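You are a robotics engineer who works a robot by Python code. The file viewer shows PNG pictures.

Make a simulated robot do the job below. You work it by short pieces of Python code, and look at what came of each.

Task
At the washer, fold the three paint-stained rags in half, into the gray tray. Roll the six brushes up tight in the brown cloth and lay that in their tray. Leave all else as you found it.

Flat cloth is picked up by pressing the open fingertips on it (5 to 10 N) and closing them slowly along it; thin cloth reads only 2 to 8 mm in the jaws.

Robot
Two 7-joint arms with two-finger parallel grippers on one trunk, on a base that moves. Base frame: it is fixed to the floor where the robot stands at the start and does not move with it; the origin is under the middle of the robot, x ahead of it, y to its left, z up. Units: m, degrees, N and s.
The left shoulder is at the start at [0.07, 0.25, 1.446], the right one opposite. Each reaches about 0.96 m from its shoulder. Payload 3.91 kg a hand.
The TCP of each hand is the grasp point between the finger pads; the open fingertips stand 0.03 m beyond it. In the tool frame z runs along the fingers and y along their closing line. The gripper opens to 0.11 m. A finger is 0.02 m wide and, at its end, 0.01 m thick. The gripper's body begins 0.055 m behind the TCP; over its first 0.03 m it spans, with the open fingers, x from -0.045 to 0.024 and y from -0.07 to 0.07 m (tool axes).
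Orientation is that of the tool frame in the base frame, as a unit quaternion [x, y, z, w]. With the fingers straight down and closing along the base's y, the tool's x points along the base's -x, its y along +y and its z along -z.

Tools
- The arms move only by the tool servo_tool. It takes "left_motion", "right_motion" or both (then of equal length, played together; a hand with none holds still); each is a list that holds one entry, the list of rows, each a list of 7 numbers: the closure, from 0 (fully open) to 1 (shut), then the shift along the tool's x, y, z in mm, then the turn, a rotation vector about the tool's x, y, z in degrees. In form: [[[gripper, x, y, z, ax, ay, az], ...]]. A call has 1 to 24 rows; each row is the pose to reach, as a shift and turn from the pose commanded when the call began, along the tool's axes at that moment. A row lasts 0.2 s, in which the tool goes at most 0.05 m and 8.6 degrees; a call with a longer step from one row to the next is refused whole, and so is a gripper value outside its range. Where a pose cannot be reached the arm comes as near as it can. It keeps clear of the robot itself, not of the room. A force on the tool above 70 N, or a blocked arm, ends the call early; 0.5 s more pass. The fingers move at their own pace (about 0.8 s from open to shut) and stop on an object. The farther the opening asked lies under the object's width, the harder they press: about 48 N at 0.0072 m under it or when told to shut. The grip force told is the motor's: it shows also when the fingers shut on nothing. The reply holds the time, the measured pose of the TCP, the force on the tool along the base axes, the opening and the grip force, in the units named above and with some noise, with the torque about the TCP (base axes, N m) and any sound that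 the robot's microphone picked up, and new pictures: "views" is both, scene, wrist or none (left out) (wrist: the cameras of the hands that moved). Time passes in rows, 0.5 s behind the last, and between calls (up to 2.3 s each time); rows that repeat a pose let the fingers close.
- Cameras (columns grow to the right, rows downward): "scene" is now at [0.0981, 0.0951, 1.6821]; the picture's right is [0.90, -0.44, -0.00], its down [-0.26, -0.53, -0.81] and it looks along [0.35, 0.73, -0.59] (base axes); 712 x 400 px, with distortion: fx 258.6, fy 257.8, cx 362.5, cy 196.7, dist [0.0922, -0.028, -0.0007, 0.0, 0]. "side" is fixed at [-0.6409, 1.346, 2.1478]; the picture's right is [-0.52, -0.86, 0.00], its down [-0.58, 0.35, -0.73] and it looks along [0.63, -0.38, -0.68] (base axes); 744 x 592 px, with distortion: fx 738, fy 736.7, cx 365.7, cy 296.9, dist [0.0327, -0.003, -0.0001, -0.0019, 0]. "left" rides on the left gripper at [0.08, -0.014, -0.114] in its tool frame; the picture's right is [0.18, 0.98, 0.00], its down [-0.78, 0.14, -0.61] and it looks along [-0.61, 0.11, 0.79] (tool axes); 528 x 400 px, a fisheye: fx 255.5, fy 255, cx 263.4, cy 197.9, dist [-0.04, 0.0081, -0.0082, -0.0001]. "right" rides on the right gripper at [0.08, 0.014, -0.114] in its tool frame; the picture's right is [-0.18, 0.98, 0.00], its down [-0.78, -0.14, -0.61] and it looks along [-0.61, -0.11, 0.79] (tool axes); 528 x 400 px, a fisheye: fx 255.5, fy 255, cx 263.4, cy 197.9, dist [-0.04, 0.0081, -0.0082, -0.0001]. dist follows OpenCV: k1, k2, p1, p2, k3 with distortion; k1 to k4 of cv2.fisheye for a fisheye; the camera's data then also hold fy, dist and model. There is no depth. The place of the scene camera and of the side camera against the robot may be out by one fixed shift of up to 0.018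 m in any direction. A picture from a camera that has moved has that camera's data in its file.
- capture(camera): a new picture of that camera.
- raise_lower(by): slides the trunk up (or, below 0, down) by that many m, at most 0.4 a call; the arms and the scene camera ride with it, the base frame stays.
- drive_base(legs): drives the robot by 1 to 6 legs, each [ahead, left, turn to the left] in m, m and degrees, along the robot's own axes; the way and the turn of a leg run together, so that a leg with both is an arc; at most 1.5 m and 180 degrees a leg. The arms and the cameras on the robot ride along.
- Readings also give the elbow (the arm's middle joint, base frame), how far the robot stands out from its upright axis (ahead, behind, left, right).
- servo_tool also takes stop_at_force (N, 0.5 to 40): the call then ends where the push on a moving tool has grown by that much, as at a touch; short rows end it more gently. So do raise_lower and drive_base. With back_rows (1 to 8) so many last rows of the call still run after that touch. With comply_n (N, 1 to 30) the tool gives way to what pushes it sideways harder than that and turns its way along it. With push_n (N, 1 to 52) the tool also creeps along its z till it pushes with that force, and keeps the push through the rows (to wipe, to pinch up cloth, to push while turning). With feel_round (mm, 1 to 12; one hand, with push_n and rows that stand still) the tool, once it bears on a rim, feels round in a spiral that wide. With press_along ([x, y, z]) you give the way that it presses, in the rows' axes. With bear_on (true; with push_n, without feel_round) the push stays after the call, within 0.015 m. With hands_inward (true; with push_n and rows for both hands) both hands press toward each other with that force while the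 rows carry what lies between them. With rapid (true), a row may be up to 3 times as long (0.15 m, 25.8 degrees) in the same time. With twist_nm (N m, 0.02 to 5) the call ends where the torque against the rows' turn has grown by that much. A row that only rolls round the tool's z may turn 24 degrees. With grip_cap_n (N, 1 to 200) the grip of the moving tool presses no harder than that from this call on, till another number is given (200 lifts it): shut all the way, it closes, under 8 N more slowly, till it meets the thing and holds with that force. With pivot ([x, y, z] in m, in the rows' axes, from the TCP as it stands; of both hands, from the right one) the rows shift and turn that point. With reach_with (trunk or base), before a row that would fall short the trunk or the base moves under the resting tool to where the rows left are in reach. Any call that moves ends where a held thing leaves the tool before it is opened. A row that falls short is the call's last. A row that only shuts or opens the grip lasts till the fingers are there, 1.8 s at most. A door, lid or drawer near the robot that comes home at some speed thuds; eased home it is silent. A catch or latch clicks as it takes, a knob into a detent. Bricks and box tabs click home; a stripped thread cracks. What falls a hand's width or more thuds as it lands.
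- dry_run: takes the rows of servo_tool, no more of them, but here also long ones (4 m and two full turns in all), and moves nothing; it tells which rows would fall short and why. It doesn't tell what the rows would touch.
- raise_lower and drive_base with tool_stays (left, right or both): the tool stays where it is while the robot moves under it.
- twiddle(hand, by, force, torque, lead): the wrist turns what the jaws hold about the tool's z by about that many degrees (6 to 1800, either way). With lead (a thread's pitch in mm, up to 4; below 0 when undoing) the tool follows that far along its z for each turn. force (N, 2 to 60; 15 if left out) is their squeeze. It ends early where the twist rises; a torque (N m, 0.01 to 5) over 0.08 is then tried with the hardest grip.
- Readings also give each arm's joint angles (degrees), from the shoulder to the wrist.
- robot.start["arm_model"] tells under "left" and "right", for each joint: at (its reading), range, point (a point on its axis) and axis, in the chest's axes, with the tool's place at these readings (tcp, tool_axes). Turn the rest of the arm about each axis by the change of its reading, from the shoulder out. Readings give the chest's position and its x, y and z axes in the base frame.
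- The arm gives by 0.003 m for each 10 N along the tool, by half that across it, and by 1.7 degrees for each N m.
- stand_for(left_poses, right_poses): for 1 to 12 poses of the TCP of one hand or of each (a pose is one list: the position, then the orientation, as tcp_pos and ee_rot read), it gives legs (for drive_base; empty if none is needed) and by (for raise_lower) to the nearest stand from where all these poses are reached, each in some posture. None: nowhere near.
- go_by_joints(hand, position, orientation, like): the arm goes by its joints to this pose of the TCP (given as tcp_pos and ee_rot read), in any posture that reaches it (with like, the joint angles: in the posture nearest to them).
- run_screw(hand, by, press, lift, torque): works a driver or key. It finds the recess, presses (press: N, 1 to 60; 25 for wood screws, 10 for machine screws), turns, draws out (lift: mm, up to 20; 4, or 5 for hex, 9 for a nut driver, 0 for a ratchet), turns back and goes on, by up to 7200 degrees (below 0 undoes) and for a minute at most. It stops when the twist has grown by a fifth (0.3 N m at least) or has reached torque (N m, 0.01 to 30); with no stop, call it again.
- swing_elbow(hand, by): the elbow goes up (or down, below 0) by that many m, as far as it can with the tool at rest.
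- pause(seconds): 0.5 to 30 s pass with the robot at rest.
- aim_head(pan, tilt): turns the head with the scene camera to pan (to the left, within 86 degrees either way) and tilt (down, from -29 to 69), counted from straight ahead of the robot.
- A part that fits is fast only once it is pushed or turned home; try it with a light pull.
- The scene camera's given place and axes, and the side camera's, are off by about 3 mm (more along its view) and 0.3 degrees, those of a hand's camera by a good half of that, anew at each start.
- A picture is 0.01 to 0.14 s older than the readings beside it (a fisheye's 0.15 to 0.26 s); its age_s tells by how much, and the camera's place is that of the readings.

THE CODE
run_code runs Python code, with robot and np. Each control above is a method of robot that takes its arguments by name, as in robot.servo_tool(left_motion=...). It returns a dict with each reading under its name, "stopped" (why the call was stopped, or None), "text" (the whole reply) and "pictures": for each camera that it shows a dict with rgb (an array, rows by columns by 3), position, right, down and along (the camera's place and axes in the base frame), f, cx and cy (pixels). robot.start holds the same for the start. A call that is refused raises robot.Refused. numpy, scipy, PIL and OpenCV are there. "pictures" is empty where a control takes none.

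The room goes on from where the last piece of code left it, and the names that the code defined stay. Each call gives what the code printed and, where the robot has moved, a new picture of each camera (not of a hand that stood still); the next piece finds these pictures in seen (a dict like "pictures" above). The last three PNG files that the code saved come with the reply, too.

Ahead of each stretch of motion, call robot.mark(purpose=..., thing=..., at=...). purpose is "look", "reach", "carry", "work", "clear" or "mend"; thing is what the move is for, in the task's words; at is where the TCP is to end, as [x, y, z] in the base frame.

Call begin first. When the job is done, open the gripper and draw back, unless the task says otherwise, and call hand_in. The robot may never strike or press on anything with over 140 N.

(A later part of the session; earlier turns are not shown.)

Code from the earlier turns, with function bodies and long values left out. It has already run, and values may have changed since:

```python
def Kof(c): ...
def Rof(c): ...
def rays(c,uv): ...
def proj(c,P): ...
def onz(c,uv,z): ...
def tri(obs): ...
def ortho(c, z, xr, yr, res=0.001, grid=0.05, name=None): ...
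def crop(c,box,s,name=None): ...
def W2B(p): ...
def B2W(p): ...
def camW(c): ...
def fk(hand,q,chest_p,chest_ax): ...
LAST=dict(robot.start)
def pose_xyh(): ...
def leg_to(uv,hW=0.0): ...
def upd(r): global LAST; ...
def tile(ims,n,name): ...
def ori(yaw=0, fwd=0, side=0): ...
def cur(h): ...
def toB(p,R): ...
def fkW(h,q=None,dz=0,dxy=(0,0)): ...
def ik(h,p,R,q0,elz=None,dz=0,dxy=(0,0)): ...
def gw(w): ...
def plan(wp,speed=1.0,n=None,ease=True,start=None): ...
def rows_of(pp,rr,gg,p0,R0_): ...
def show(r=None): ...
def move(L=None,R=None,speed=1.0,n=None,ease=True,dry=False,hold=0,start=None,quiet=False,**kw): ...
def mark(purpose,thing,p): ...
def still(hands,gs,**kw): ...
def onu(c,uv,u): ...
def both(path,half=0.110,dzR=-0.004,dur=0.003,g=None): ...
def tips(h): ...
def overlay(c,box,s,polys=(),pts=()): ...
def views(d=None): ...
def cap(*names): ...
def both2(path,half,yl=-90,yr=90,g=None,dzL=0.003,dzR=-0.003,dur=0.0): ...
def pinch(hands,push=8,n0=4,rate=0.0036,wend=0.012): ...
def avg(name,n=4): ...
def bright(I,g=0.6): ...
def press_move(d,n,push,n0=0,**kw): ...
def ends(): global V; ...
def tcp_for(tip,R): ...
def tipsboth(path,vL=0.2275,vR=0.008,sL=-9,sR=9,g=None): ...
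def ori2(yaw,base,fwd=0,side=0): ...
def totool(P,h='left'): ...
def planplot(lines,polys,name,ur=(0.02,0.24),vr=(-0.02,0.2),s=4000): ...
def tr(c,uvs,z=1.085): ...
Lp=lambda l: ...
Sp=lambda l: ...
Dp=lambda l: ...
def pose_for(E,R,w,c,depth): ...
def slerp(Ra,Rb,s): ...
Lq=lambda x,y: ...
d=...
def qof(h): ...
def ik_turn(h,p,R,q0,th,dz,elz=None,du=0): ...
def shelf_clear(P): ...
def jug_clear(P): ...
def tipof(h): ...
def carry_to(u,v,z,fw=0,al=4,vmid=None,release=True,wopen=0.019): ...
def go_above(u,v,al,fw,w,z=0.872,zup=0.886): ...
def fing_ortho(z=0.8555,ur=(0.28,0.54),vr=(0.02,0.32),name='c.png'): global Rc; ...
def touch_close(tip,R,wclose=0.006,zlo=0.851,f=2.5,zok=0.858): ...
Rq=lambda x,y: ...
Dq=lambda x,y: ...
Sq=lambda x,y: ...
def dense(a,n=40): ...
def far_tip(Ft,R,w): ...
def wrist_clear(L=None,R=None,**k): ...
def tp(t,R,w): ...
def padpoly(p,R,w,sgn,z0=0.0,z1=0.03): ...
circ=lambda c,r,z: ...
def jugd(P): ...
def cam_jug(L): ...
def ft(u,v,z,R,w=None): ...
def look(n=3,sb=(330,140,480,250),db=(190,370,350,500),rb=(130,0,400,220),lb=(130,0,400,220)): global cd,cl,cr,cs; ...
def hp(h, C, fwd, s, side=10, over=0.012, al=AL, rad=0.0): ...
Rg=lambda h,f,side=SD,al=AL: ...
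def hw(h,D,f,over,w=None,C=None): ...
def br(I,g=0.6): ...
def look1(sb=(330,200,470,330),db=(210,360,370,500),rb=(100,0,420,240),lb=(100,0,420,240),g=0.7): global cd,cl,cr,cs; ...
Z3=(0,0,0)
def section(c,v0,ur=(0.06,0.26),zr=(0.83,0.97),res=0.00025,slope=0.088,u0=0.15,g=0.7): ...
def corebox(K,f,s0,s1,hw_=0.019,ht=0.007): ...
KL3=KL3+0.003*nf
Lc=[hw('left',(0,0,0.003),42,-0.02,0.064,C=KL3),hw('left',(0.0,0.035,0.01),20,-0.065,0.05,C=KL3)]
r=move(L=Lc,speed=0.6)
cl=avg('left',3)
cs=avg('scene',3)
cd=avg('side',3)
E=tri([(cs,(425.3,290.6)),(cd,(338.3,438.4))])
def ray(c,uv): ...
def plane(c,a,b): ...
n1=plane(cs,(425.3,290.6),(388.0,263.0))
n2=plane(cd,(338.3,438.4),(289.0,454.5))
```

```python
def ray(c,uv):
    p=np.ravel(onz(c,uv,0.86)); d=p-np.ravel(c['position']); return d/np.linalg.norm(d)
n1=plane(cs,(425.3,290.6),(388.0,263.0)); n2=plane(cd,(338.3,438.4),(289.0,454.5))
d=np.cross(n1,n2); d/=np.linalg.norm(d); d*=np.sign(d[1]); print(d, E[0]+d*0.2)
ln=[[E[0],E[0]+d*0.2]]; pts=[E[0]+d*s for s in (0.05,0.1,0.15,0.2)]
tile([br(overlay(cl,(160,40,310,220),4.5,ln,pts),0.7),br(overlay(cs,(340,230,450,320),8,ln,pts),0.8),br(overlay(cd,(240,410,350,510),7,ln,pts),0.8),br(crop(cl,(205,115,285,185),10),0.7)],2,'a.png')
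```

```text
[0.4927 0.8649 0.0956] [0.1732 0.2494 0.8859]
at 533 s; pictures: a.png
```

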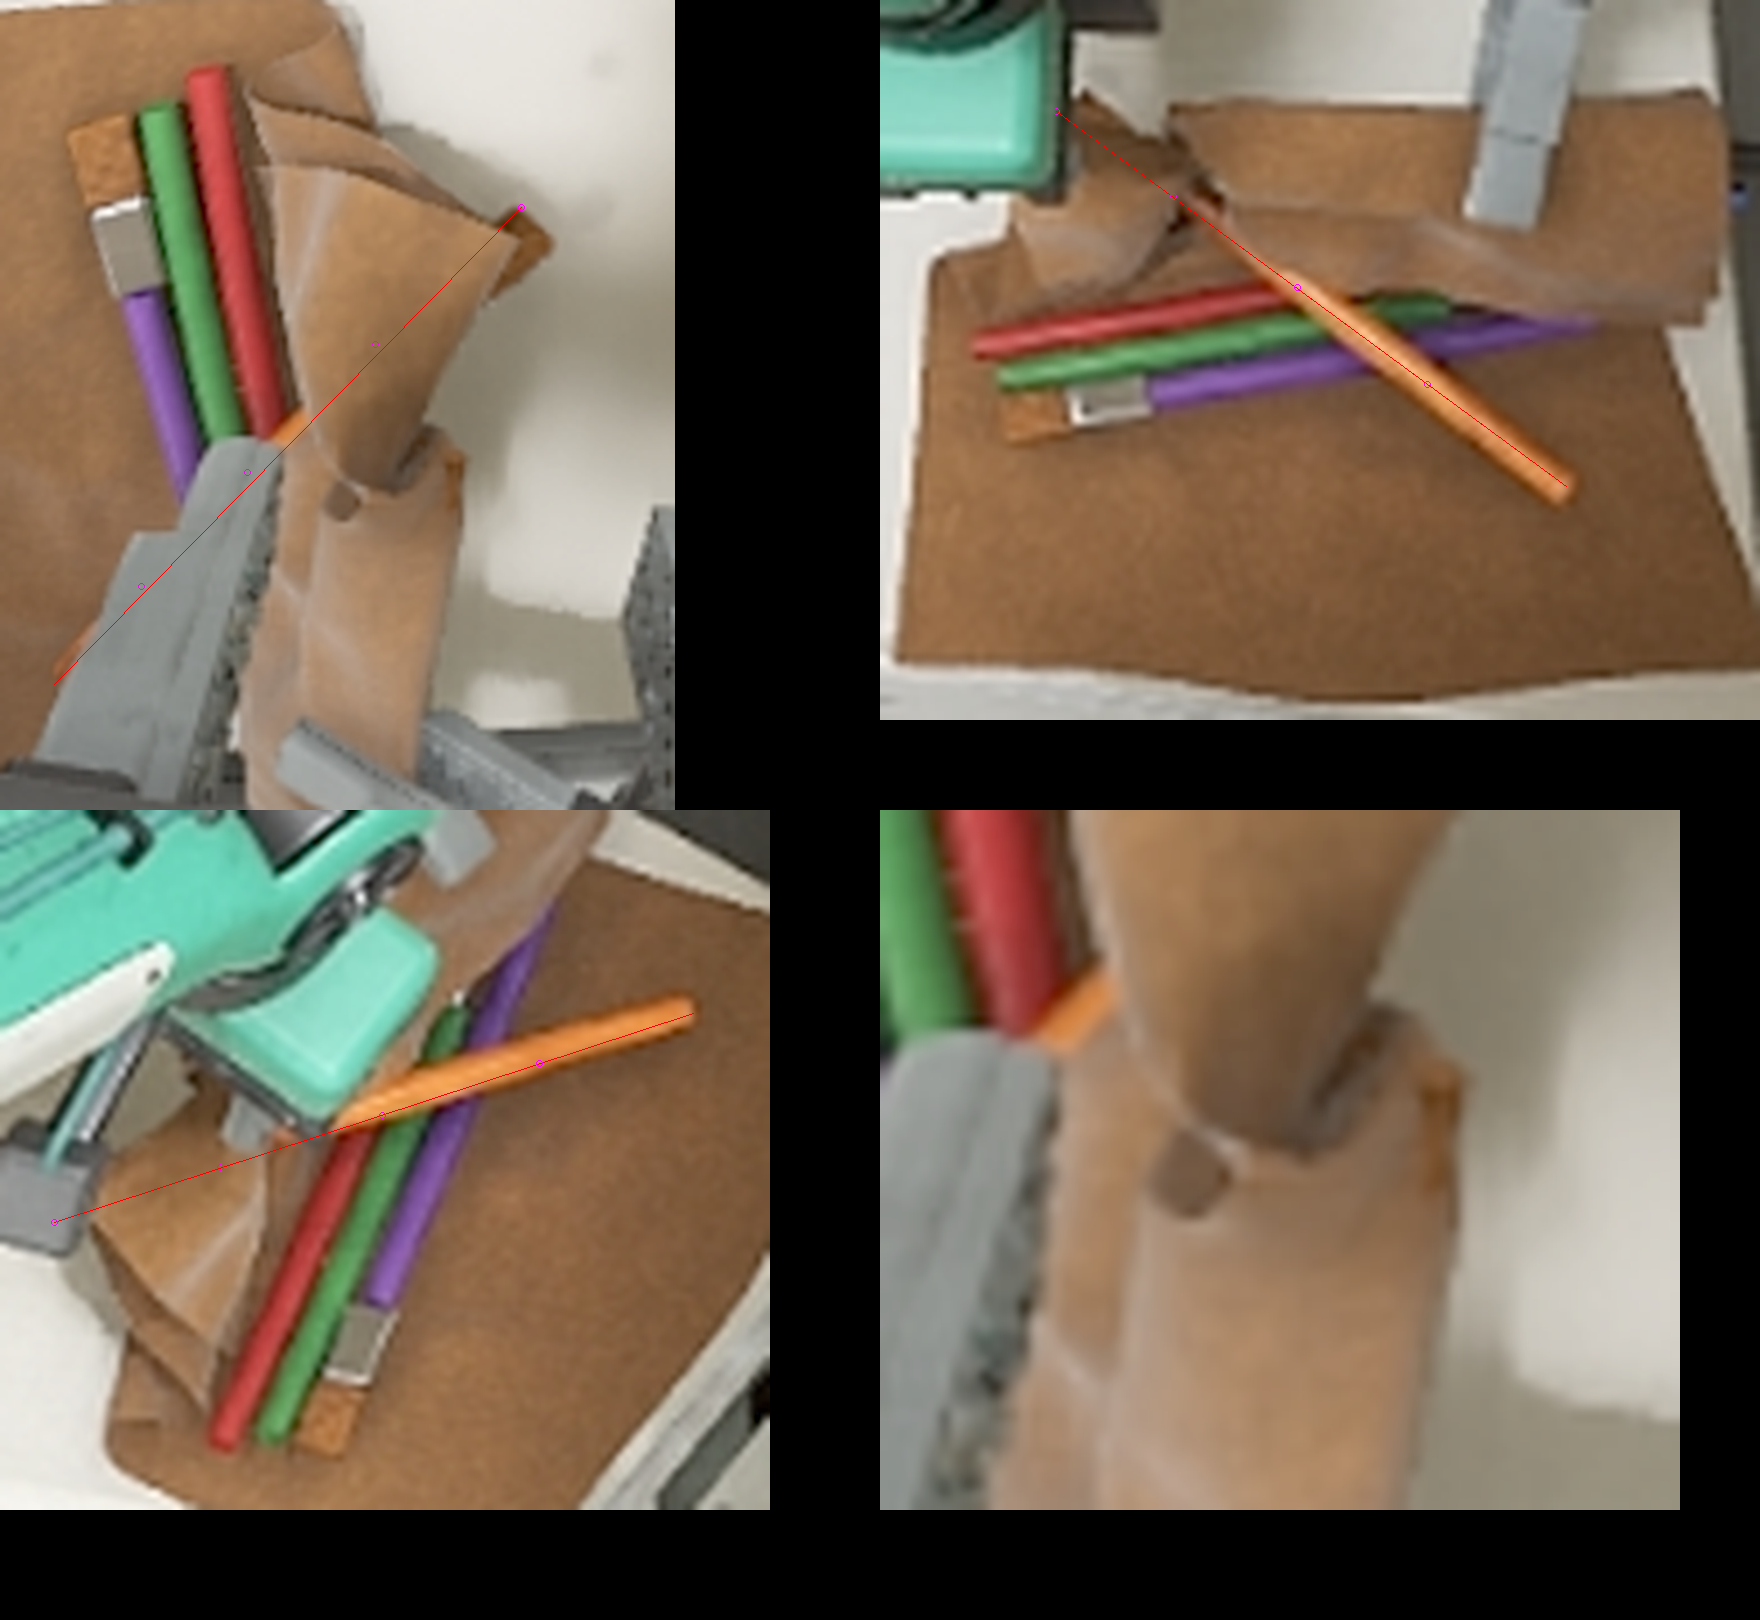

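```python
def body(p,R,w):
    pts=[[x,y,z] for x in (-0.028,0,0.026) for y in np.linspace(-0.07,0.07,8) for z in (-0.055,-0.075,-0.1)]
    pts+=[[-0.047,y,z] for y in (-0.02,0.02) for z in (-0.055,-0.1)]
    pts+=[[x,s*(w/2+t),z] for x in (-0.01,0.01) for s in (-1,1) for t in (0,0.014) for z in np.linspace(-0.05,0.03,5)]
    pts+=[[0.04*np.cos(a),0.04*np.sin(a),z] for a in np.linspace(0,6.28,9) for z in (-0.12,-0.15,-0.19,-0.22)]
    pts+=[[x,y,z] for (x,z) in ((0.098,-0.103),(0.115,-0.125),(0.08,-0.114),(0.06,-0.14)) for y in (-0.03,0.03)]
    return p+R.apply(np.array(pts,float))
from scipy.spatial.distance import cdist
def hh(a,b): return cdist(body(*a),body(*b)).min().round(3)
pR,RR=cur('right')
G0=E[0]+d*0.032
for f,s in ((15,0),(25,0),(25,-12),(32,0)):
    R=ori2(-29.7,-90,f,s); p=tcp_for(G0+R.apply([0,0,0.005])+[0,0,0.002],R)
    q,e,el=ik('left',p,R,LAST['left_joint angles'],1.25); P,_=fkW('left',q)
    print(f,s,hh((p,R,0.028),(pR,RR,0.014)),body(p,R,0.028)[:,2].min().round(4),q,e,jug_clear(P))
print(G0)
```

```text
15 0 0.017 0.8598 [  86.    0. -119.  104.   61.  -59.  -12.] 0.0 0.187
25 0 0.022 0.8555 [  86.    1. -122.  108.   45.  -58.    0.] 0.0 0.177
25 -12 0.019 0.8537 [  86.    7. -123.  109.   46.  -43.   -5.] 0.0 0.153
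32 0 0.025 0.8528 [  86.    1. -125.  111.   34.  -59.    9.] 0.0 0.171
[0.0904 0.1041 0.8698]
at 533 s; pictures: none, as the robot has not moved
```

```python
G0=E[0]+d*0.024
Ro=ori2(-29.7,-90,22,0)
tg=G0+Ro.apply([0,0,0.004])+[0,0,0.001]
zz=Ro.apply([0,0,1])
Lc=[tp((0.075,0.17,0.965),slerp(cur('left')[1],Ro,0.6),0.035),tp(tg-zz*0.05,Ro,0.028),tp(tg-zz*0.018,Ro,0.027)]
pp,rr,gg,_,_=plan({'left':Lc+[tp(tg,Ro,0.027)]},0.7,None,False,None)['left']
print([hh((p,R,0.03),(pR,RR,0.014)) for p,R in zip(pp,rr)])
r=move(L=Lc+[tp(tg,Ro,0.027)],dry=True)
if 'every row' in r['text']:
    mark('mend','orange brush',tcp_for(tg,Ro))
    r=move(L=Lc,speed=0.8)
    cl=avg('left',1); cs=avg('scene',1); cd=avg('side',1)
    ln=[[E[0],E[0]+d*0.2]]
    tile([br(overlay(cl,(130,0,400,240),3,ln,[tg,G0]),0.7),br(overlay(cs,(340,210,470,330),6,ln,[tg]),0.8),br(overlay(cd,(240,370,380,510),5,ln,[tg]),0.8)],2,'a.png')
```

```text
[np.float64(0.093), np.float64(0.085), np.float64(0.078), np.float64(0.062), np.float64(0.041), np.float64(0.025), np.float64(0.025), np.float64(0.023)]
8 rows: every row is in reach
L [0.0713 0.1052 0.9093] z [ 0.33 -0.18 -0.93] y [ 0.81 -0.46  0.37] F [ 0.3  0.1 -0.5] w 0.0267 gf 0.1 q [  90   -2 -122  109   52  -58    0] el [0.08 0.45 1.28]
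R [0.1594 0.0993 0.9298] z [-0.71  0.1  -0.7 ] y [-0.7  -0.06  0.71] F [-0.  -0.1 -0.8] w 0.0139 gf 12.5 q [ 68  32 -90  82 114 -95 -34] el [ 0.09 -0.22  1.16]
t 534.7 chest z 1.2896 stopped None ["left joints allow a turn about the tool's z of: [100.0, -250.0]", 'stops so far: 1']
at 535 s; pictures: scene, left, side, a.png
```

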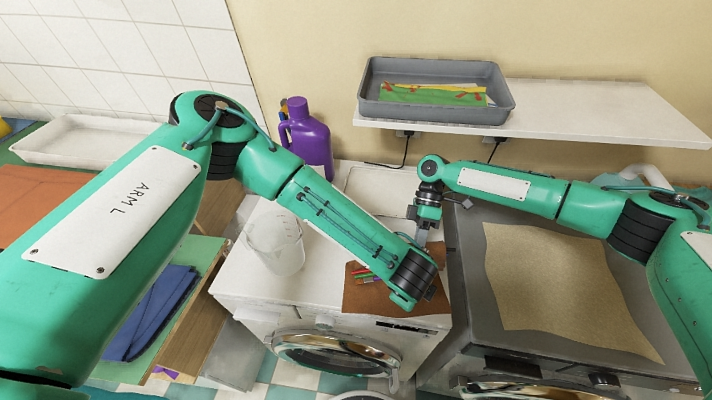

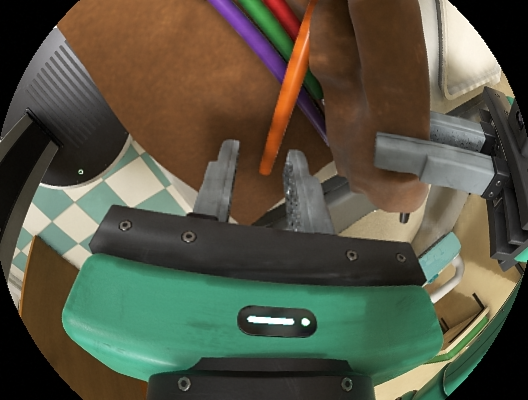

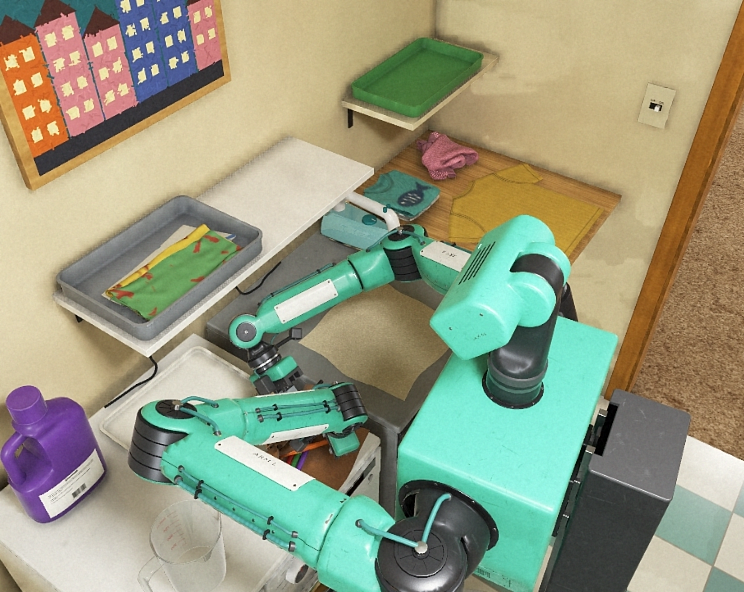

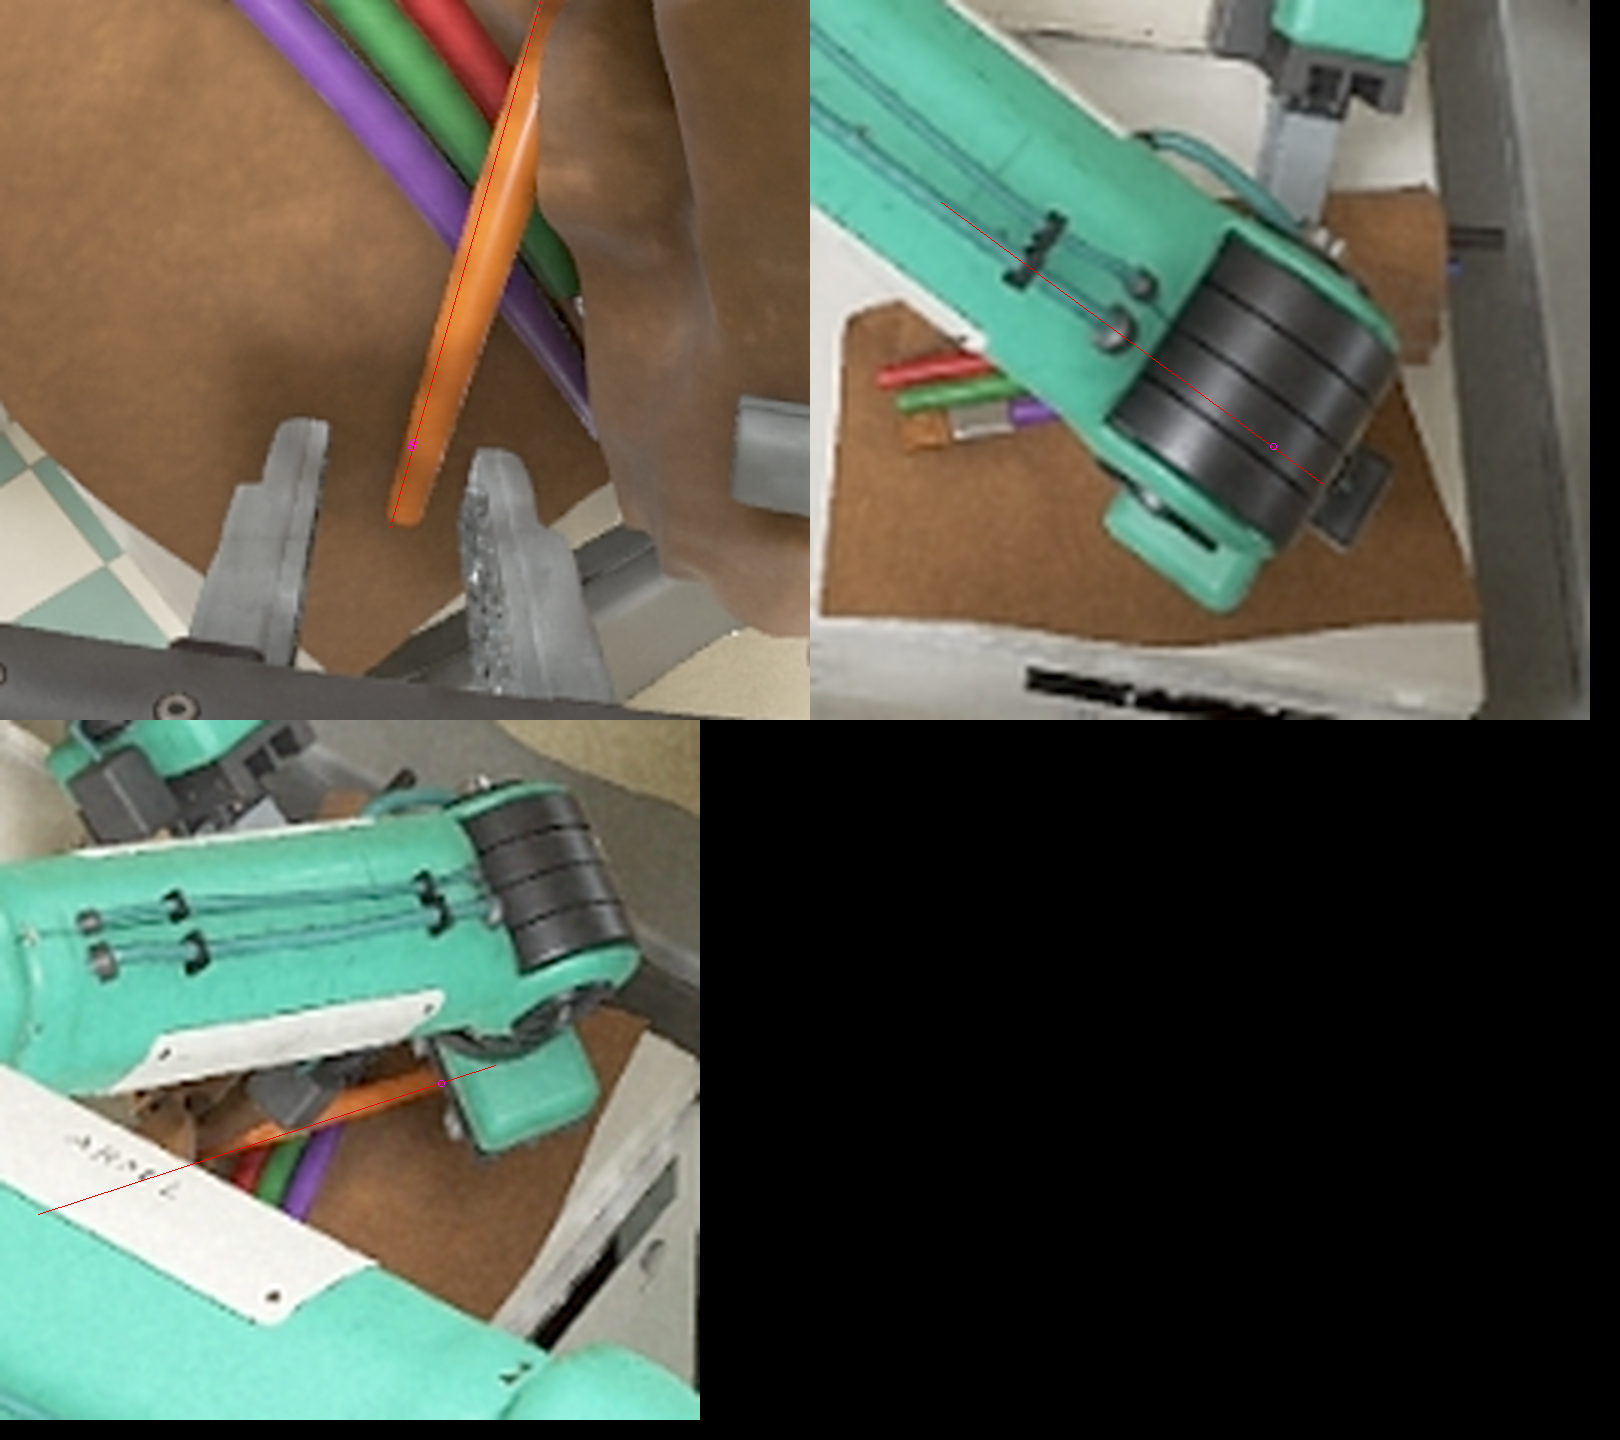

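```python
tg=tg+Ro.apply([0,0.0022,0])
mark('mend','orange brush',tcp_for(tg,Ro))
r=move(L=[tp(tg-zz*0.004,Ro,0.026),tp(tg,Ro,0.018)],n=3,ease=False,quiet=True)
r=move(L=[tp(tg,Ro,0.0)],n=1,ease=False,hold=3,grip_cap_n=30)
if LAST['left_grip_force']<8:
    r=upd(robot.pause(seconds=0.5)); show(r)
if 0.007<LAST['left_grip_width']<0.016:
    t1=tg-d*0.035+[0,0,0.006]; t2=tg-d*0.08+[0,0,0.016]
    r=move(L=[tp(t1,Ro,None),tp(t2,Ro,None)],n=10,stop_at_force=4)
look1(lb=(130,0,450,240),sb=(330,200,480,330))
```

```text
L [0.0797 0.1007 0.896 ] z [ 0.33 -0.18 -0.93] y [ 0.81 -0.46  0.38] F [ 0.2 -0.1 -0.6] w 0.011 gf 28.6 q [  88   -2 -123  107   51  -56    0] el [0.08 0.45 1.27]
R [0.1595 0.0994 0.9297] z [-0.71  0.1  -0.7 ] y [-0.7  -0.06  0.71] F [-0.3  0.  -0.9] w 0.0139 gf 13.5 q [ 68  32 -90  82 114 -96 -34] el [ 0.1  -0.22  1.16]
t 536.5 chest z 1.2896 stopped None ["left joints allow a turn about the tool's z of: [90.0, -250.0]", 'stops so far: 1']
L [0.0408 0.0318 0.9026] z [ 0.32 -0.19 -0.93] y [ 0.81 -0.46  0.37] F [ 1.4  2.3 -1.8] w 0.011 gf 28.6 q [  84  -10 -118  104   52  -64    1] el [0.07 0.39 1.24]
R [0.1593 0.0993 0.9301] z [-0.71  0.09 -0.7 ] y [-0.7  -0.07  0.71] F [-1.4 -1.6  0.4] w 0.0139 gf 13.1 q [ 68  32 -90  82 114 -96 -35] el [ 0.1  -0.22  1.16]
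t 540.3 chest z 1.291 stopped None ["left joints allow a turn about the tool's z of: [80.0, -230.0]", 'stops so far: 1']
at 541 s; pictures: scene, left, side, a.png
```

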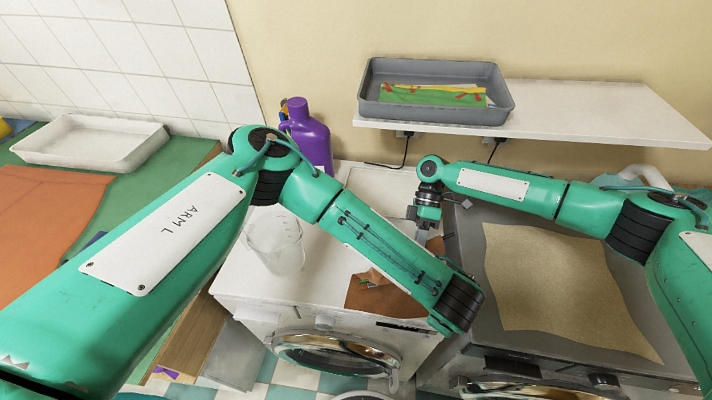

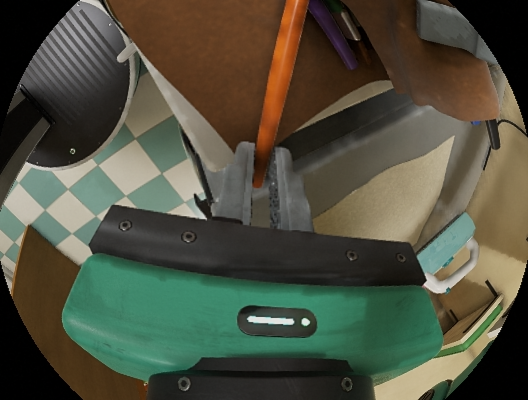

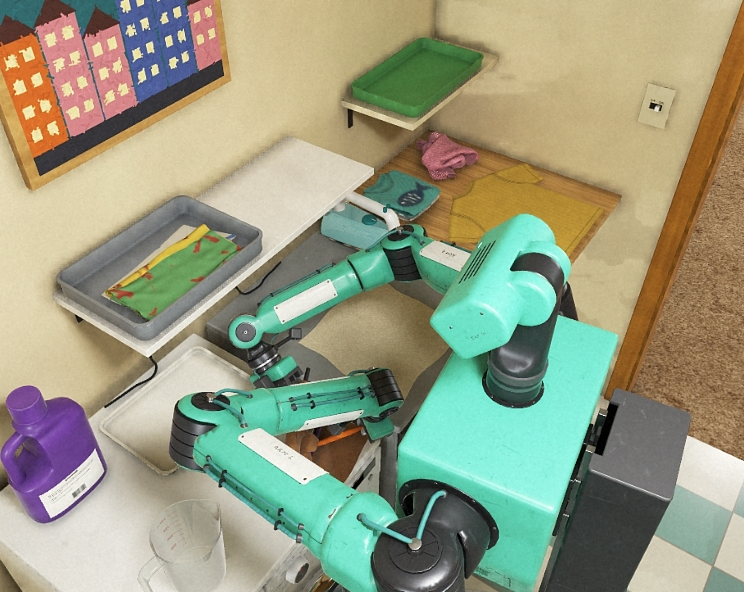

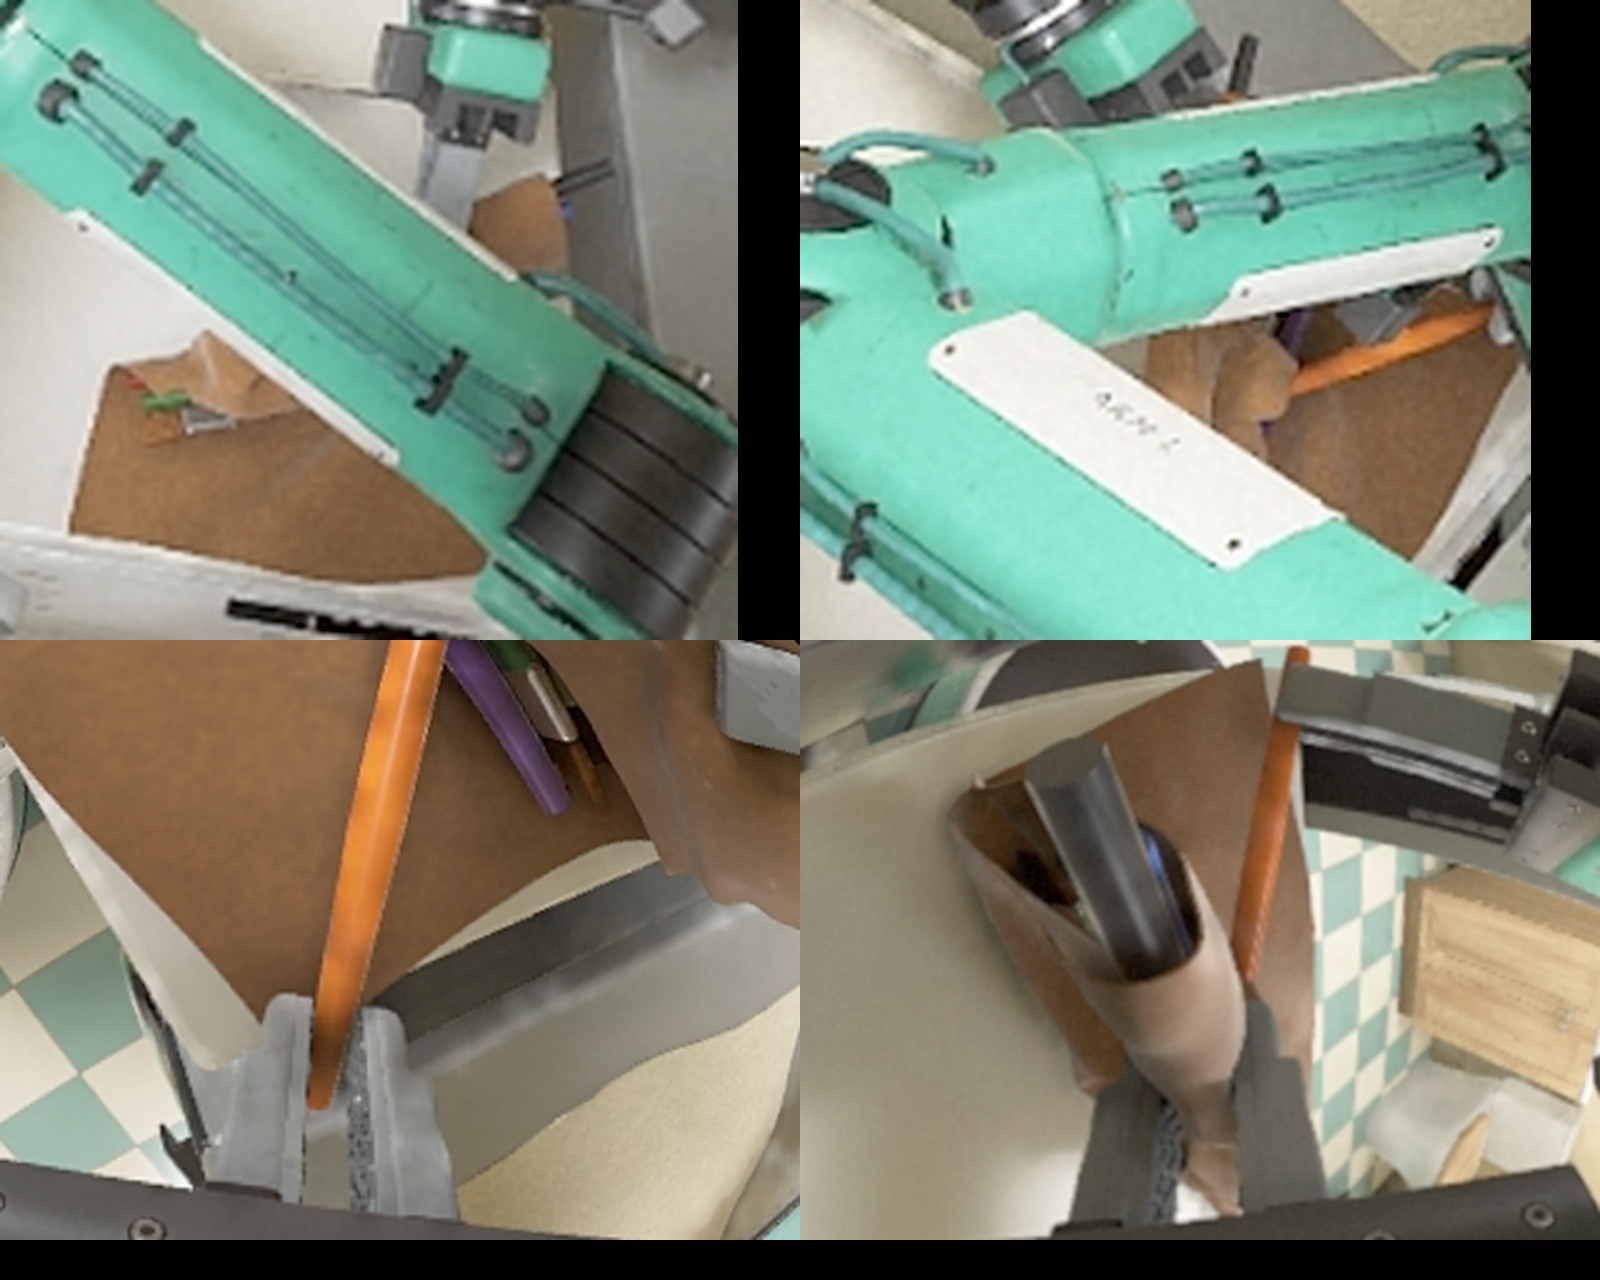

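```python
t1=tg-d*0.02+[0,0,0.0]
mark('mend','orange brush',tcp_for(t1,Ro))
r=move(L=[tp(tg-d*0.045+[0,0,0.007],Ro,None),tp(t1,Ro,None)],n=6,quiet=True)
move(L=[tp(t1,Ro,0.026)],n=2,ease=False,quiet=True)
Rv=ori2(0,-90,10,-5)
Lc=[tp(t1-zz*0.045,Ro,0.03),tp((0.075,0.17,0.965),slerp(Ro,Rv,0.5),0.04),tp((0.10,0.275,0.985),Rv,0.05)]
print(cam_jug(Lc).min())
mark('look','brown cloth',Lc[-1][0])
r=move(L=Lc,speed=0.8)
cl=avg('left',2); cs=avg('scene',2); cd=avg('side',2); cr=avg('right',1)
tile([br(crop(cl,(170,90,370,260),4.2),0.7),br(crop(cs,(335,225,465,325),7),0.8),br(crop(cd,(235,370,385,520),4.6),0.8),br(crop(cr,(130,0,400,230),3),0.7)],2,'a.png')
```

```text
0.097
L [0.0957 0.2769 1.0143] z [ 0.17 -0.09 -0.98] y [ 0.99 -0.    0.17] F [ 0.3  0.1 -0.6] w 0.0493 gf 0.0 q [  97   28 -113  121   75  -65   -1] el [0.01 0.64 1.33]
R [0.1595 0.1    0.9299] z [-0.71  0.1  -0.7 ] y [-0.7  -0.07  0.71] F [-0.2  0.1 -1. ] w 0.0139 gf 13.0 q [ 68  32 -90  82 114 -95 -35] el [ 0.09 -0.22  1.16]
t 546.4 chest z 1.2909 stopped None ["left joints allow a turn about the tool's z of: [170.0, -180.0]", 'stops so far: 1']
at 546 s; pictures: scene, left, side, a.png
```

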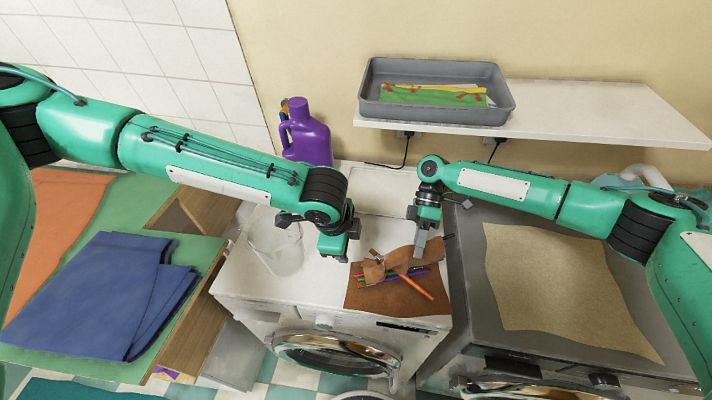

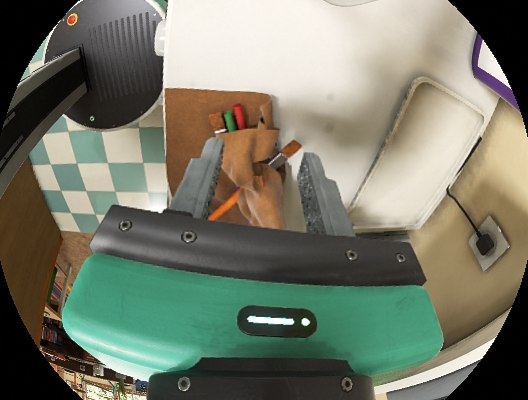

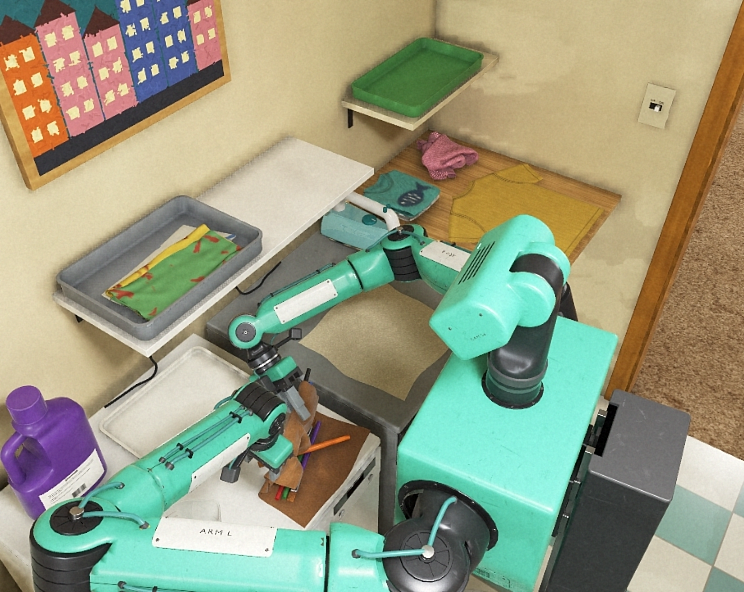

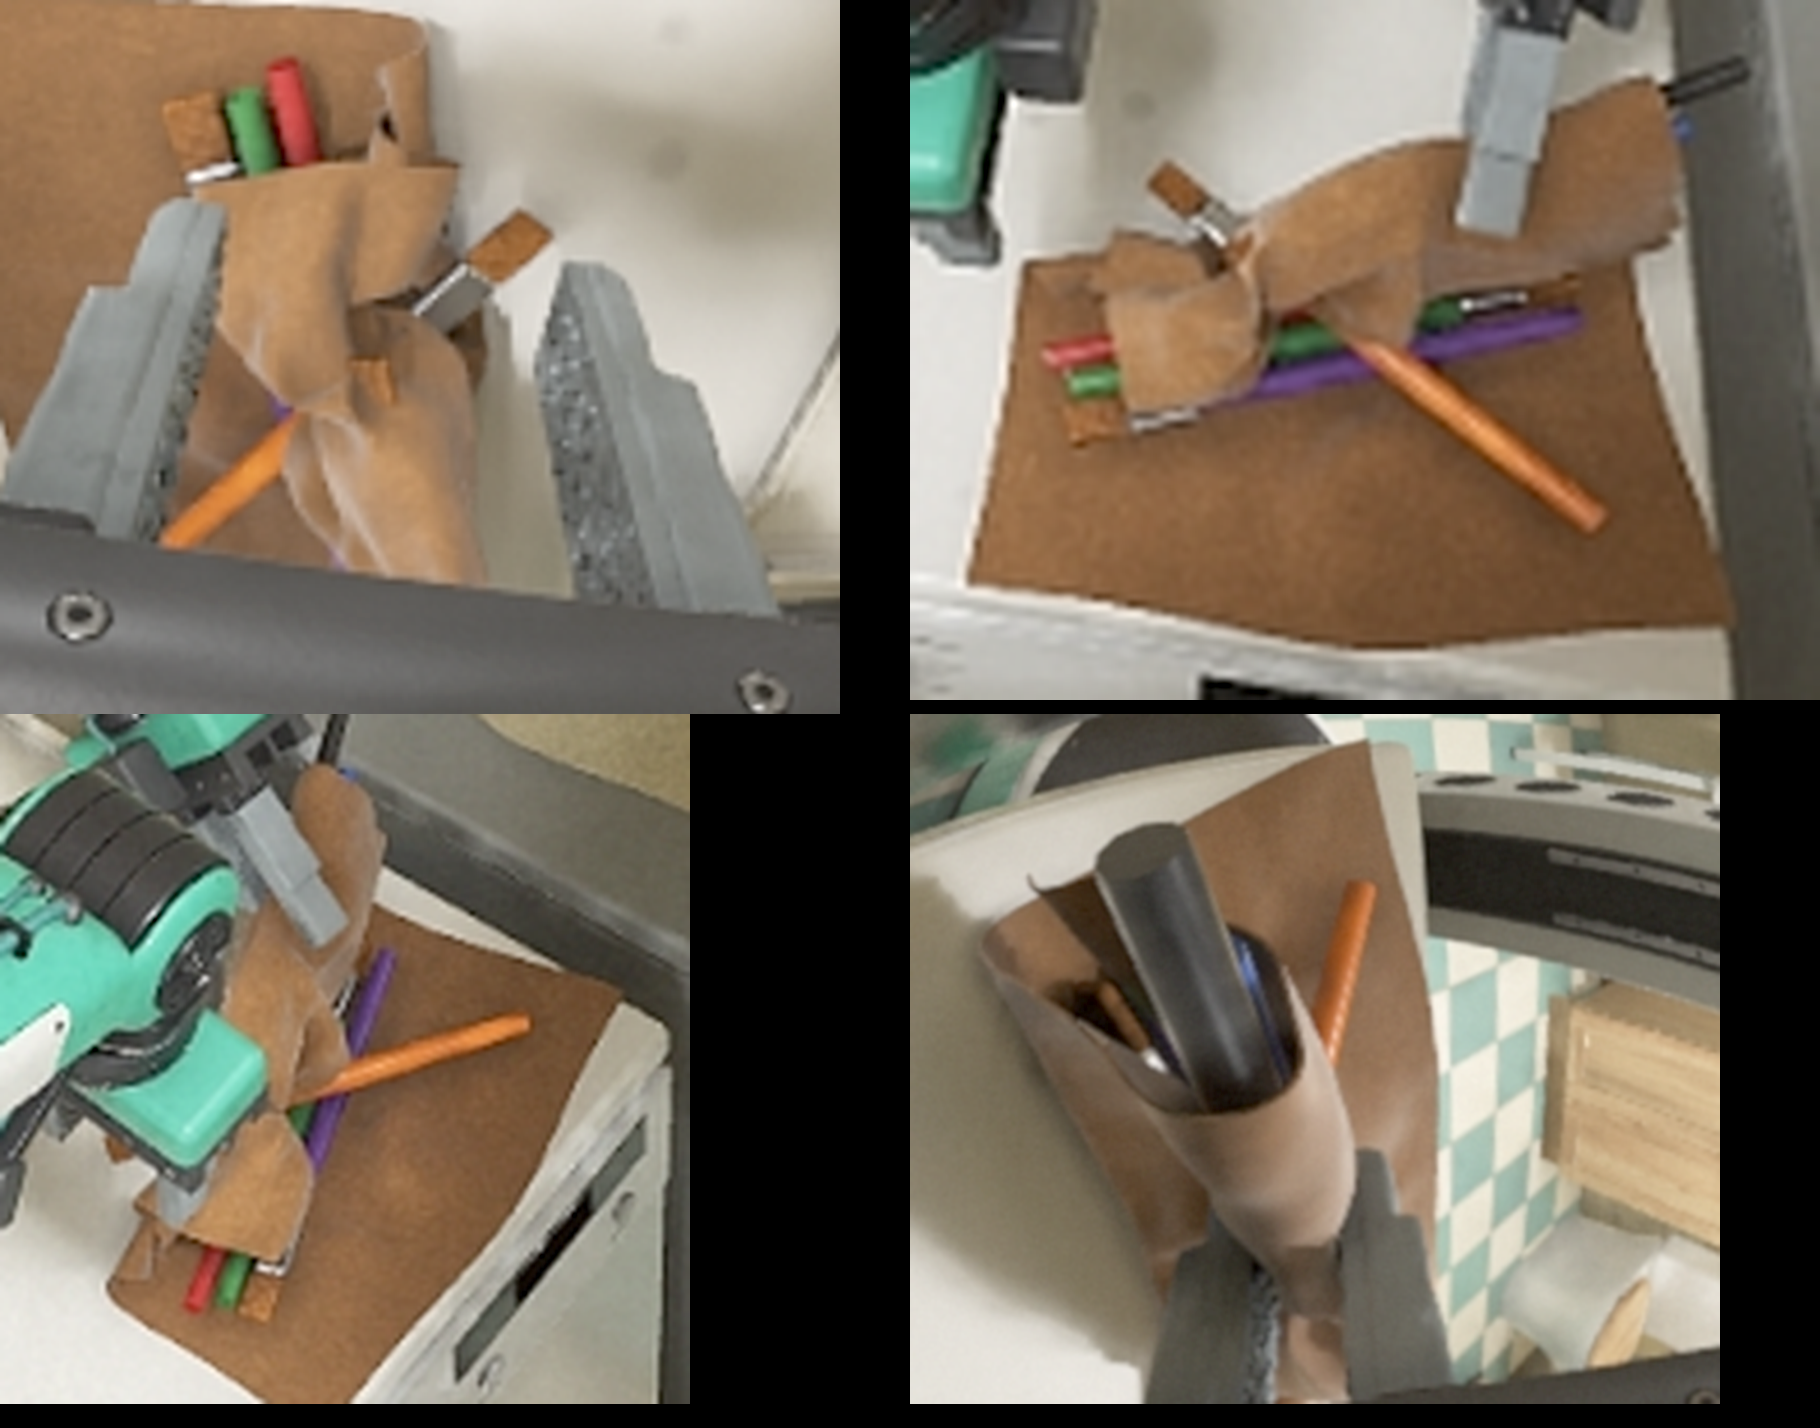

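```python
H1=tri([(cl,(297.9,142.4)),(cs,(370.1,249.6))]); H2=tri([(cl,(284.8,155.5)),(cs,(376.1,254.7))]); E=tri([(cs,(433.6,300)),(cd,(349.8,437))])
print(H1,H2,E,np.linalg.norm(H1[0]-E[0]))
d=(H1[0]-E[0]); d/=np.linalg.norm(d); print(d)
K1=tri([(cl,(170+372/4.2,90+365/4.2)),(cs,(335+(1245-910)/7,225+238/7))]); print('other head',K1)
print('black end',tri([(cs,(335+(1748-910)/7,225+66/7)),(cr,(130+(1140-910)/3,(848-714)/3))]))
ln=[[E[0],H1[0]]]; pts=[H1[0]-d*s for s in (0,0.02,0.04,0.06)]
tile([br(overlay(cl,(230,110,330,200),8,ln,pts),0.7),br(overlay(cs,(355,235,415,290),13,ln,pts),0.8)],2,'a.png')
```

```text
(array([0.1657, 0.2246, 0.874 ]), [0.0012, 0.0012]) (array([0.1527, 0.2063, 0.8755]), [0.0022, 0.0022]) (array([0.0582, 0.0566, 0.8613]), [0.0015, 0.0015]) 0.19984877485436783
[0.5381 0.8405 0.0635]
other head (array([0.1245, 0.1884, 0.8994]), [0.0022, 0.0022])
black end (array([0.1919, 0.0162, 0.953 ]), [0.0003, 0.0003])
at 546 s; pictures: a.png
```

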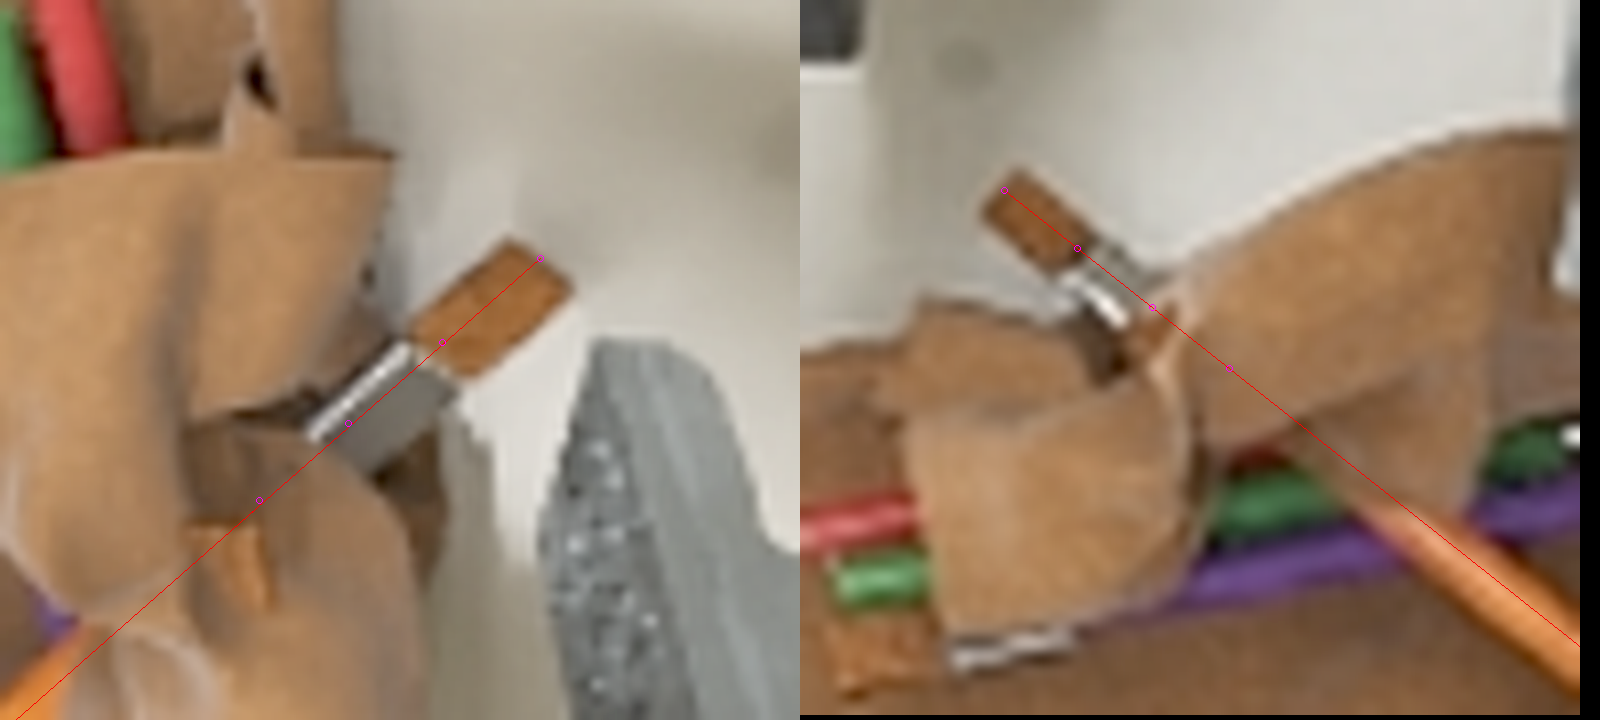

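```python
Ro=ori2(-32.6,-90,3,-14); zz=Ro.apply([0,0,1])
G0=H1[0]-d*0.015; tg=G0+zz*0.007+[0,0,0.001]
pR,RR=cur('right')
Lc=[tp(tg-zz*0.06,Ro,0.03),tp(tg-zz*0.02,Ro,0.028),tp(tg,Ro,0.027)]
pp,rr,gg,_,_=plan({'left':Lc},0.7,None,False,None)['left']
print([float(hh((p,R,0.03),(pR,RR,0.014))) for p,R in zip(pp,rr)],wrist_clear(L=Lc)['left'].min())
r=move(L=Lc,dry=True)
if 'every row' in r['text']:
    mark('mend','orange brush',tcp_for(tg,Ro))
    r=move(L=Lc,speed=0.7,quiet=True)
    r=move(L=[tp(tg,Ro,0.018),tp(tg,Ro,0.0)],n=2,ease=False,hold=3,grip_cap_n=35)
    if LAST['left_grip_force']<8:
        r=upd(robot.pause(seconds=0.5)); show(r)
    if 0.004<LAST['left_grip_width']<0.02:
        r=move(L=[tp(tg+d*0.05+[0,0,0.008],Ro,None)],n=10,ease=False,stop_at_force=6)
look1(lb=(130,60,430,260),sb=(330,200,480,330))
```

```text
[0.121, 0.108, 0.097, 0.086, 0.072, 0.058, 0.047, 0.044, 0.027] 0.153
8 rows: every row is in reach
L [0.1597 0.2172 0.8964] z [-0.08 -0.23 -0.97] y [ 0.84 -0.54  0.06] F [ 0.5 -0.2 -0.7] w 0.0133 gf 29.8 q [  82   17 -112   93   91  -56  -57] el [0.04 0.57 1.23]
R [0.1596 0.0997 0.9299] z [-0.71  0.1  -0.7 ] y [-0.7  -0.07  0.71] F [ 0.   0.  -0.6] w 0.0139 gf 12.9 q [ 68  32 -90  82 114 -95 -34] el [ 0.09 -0.22  1.16]
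t 551.0 chest z 1.2912 stopped None ["left joints allow a turn about the tool's z of: [110.0, -230.0]", 'stops so far: 1']
L [0.1821 0.2538 0.9062] z [-0.09 -0.23 -0.97] y [ 0.84 -0.54  0.06] F [ 0.2 -2.2  0.1] w 0.0133 gf 29.9 q [  83   21 -110   91   94  -58  -63] el [0.03 0.6  1.24]
R [0.16   0.1012 0.9296] z [-0.71  0.1  -0.7 ] y [-0.71 -0.06  0.7 ] F [-0.2  1.6 -1.6] w 0.0139 gf 13.4 q [ 68  32 -90  82 114 -95 -34] el [ 0.09 -0.22  1.16]
t 553.7 chest z 1.291 stopped stopped in row 10 (left hand): the force on the tool changed by as much as was asked; the commanded pose now lies on the row's line, as far along as the tool got ["left joints allow a turn about the tool's z of: [100.0, -240.0]", 'stops so far: 1', "stopped in row 10 (left hand): the force on the tool changed by as much as was asked; the commanded pose now lies on the row's line, as far along as the tool got"]
at 554 s; pictures: scene, left, side, a.png
```

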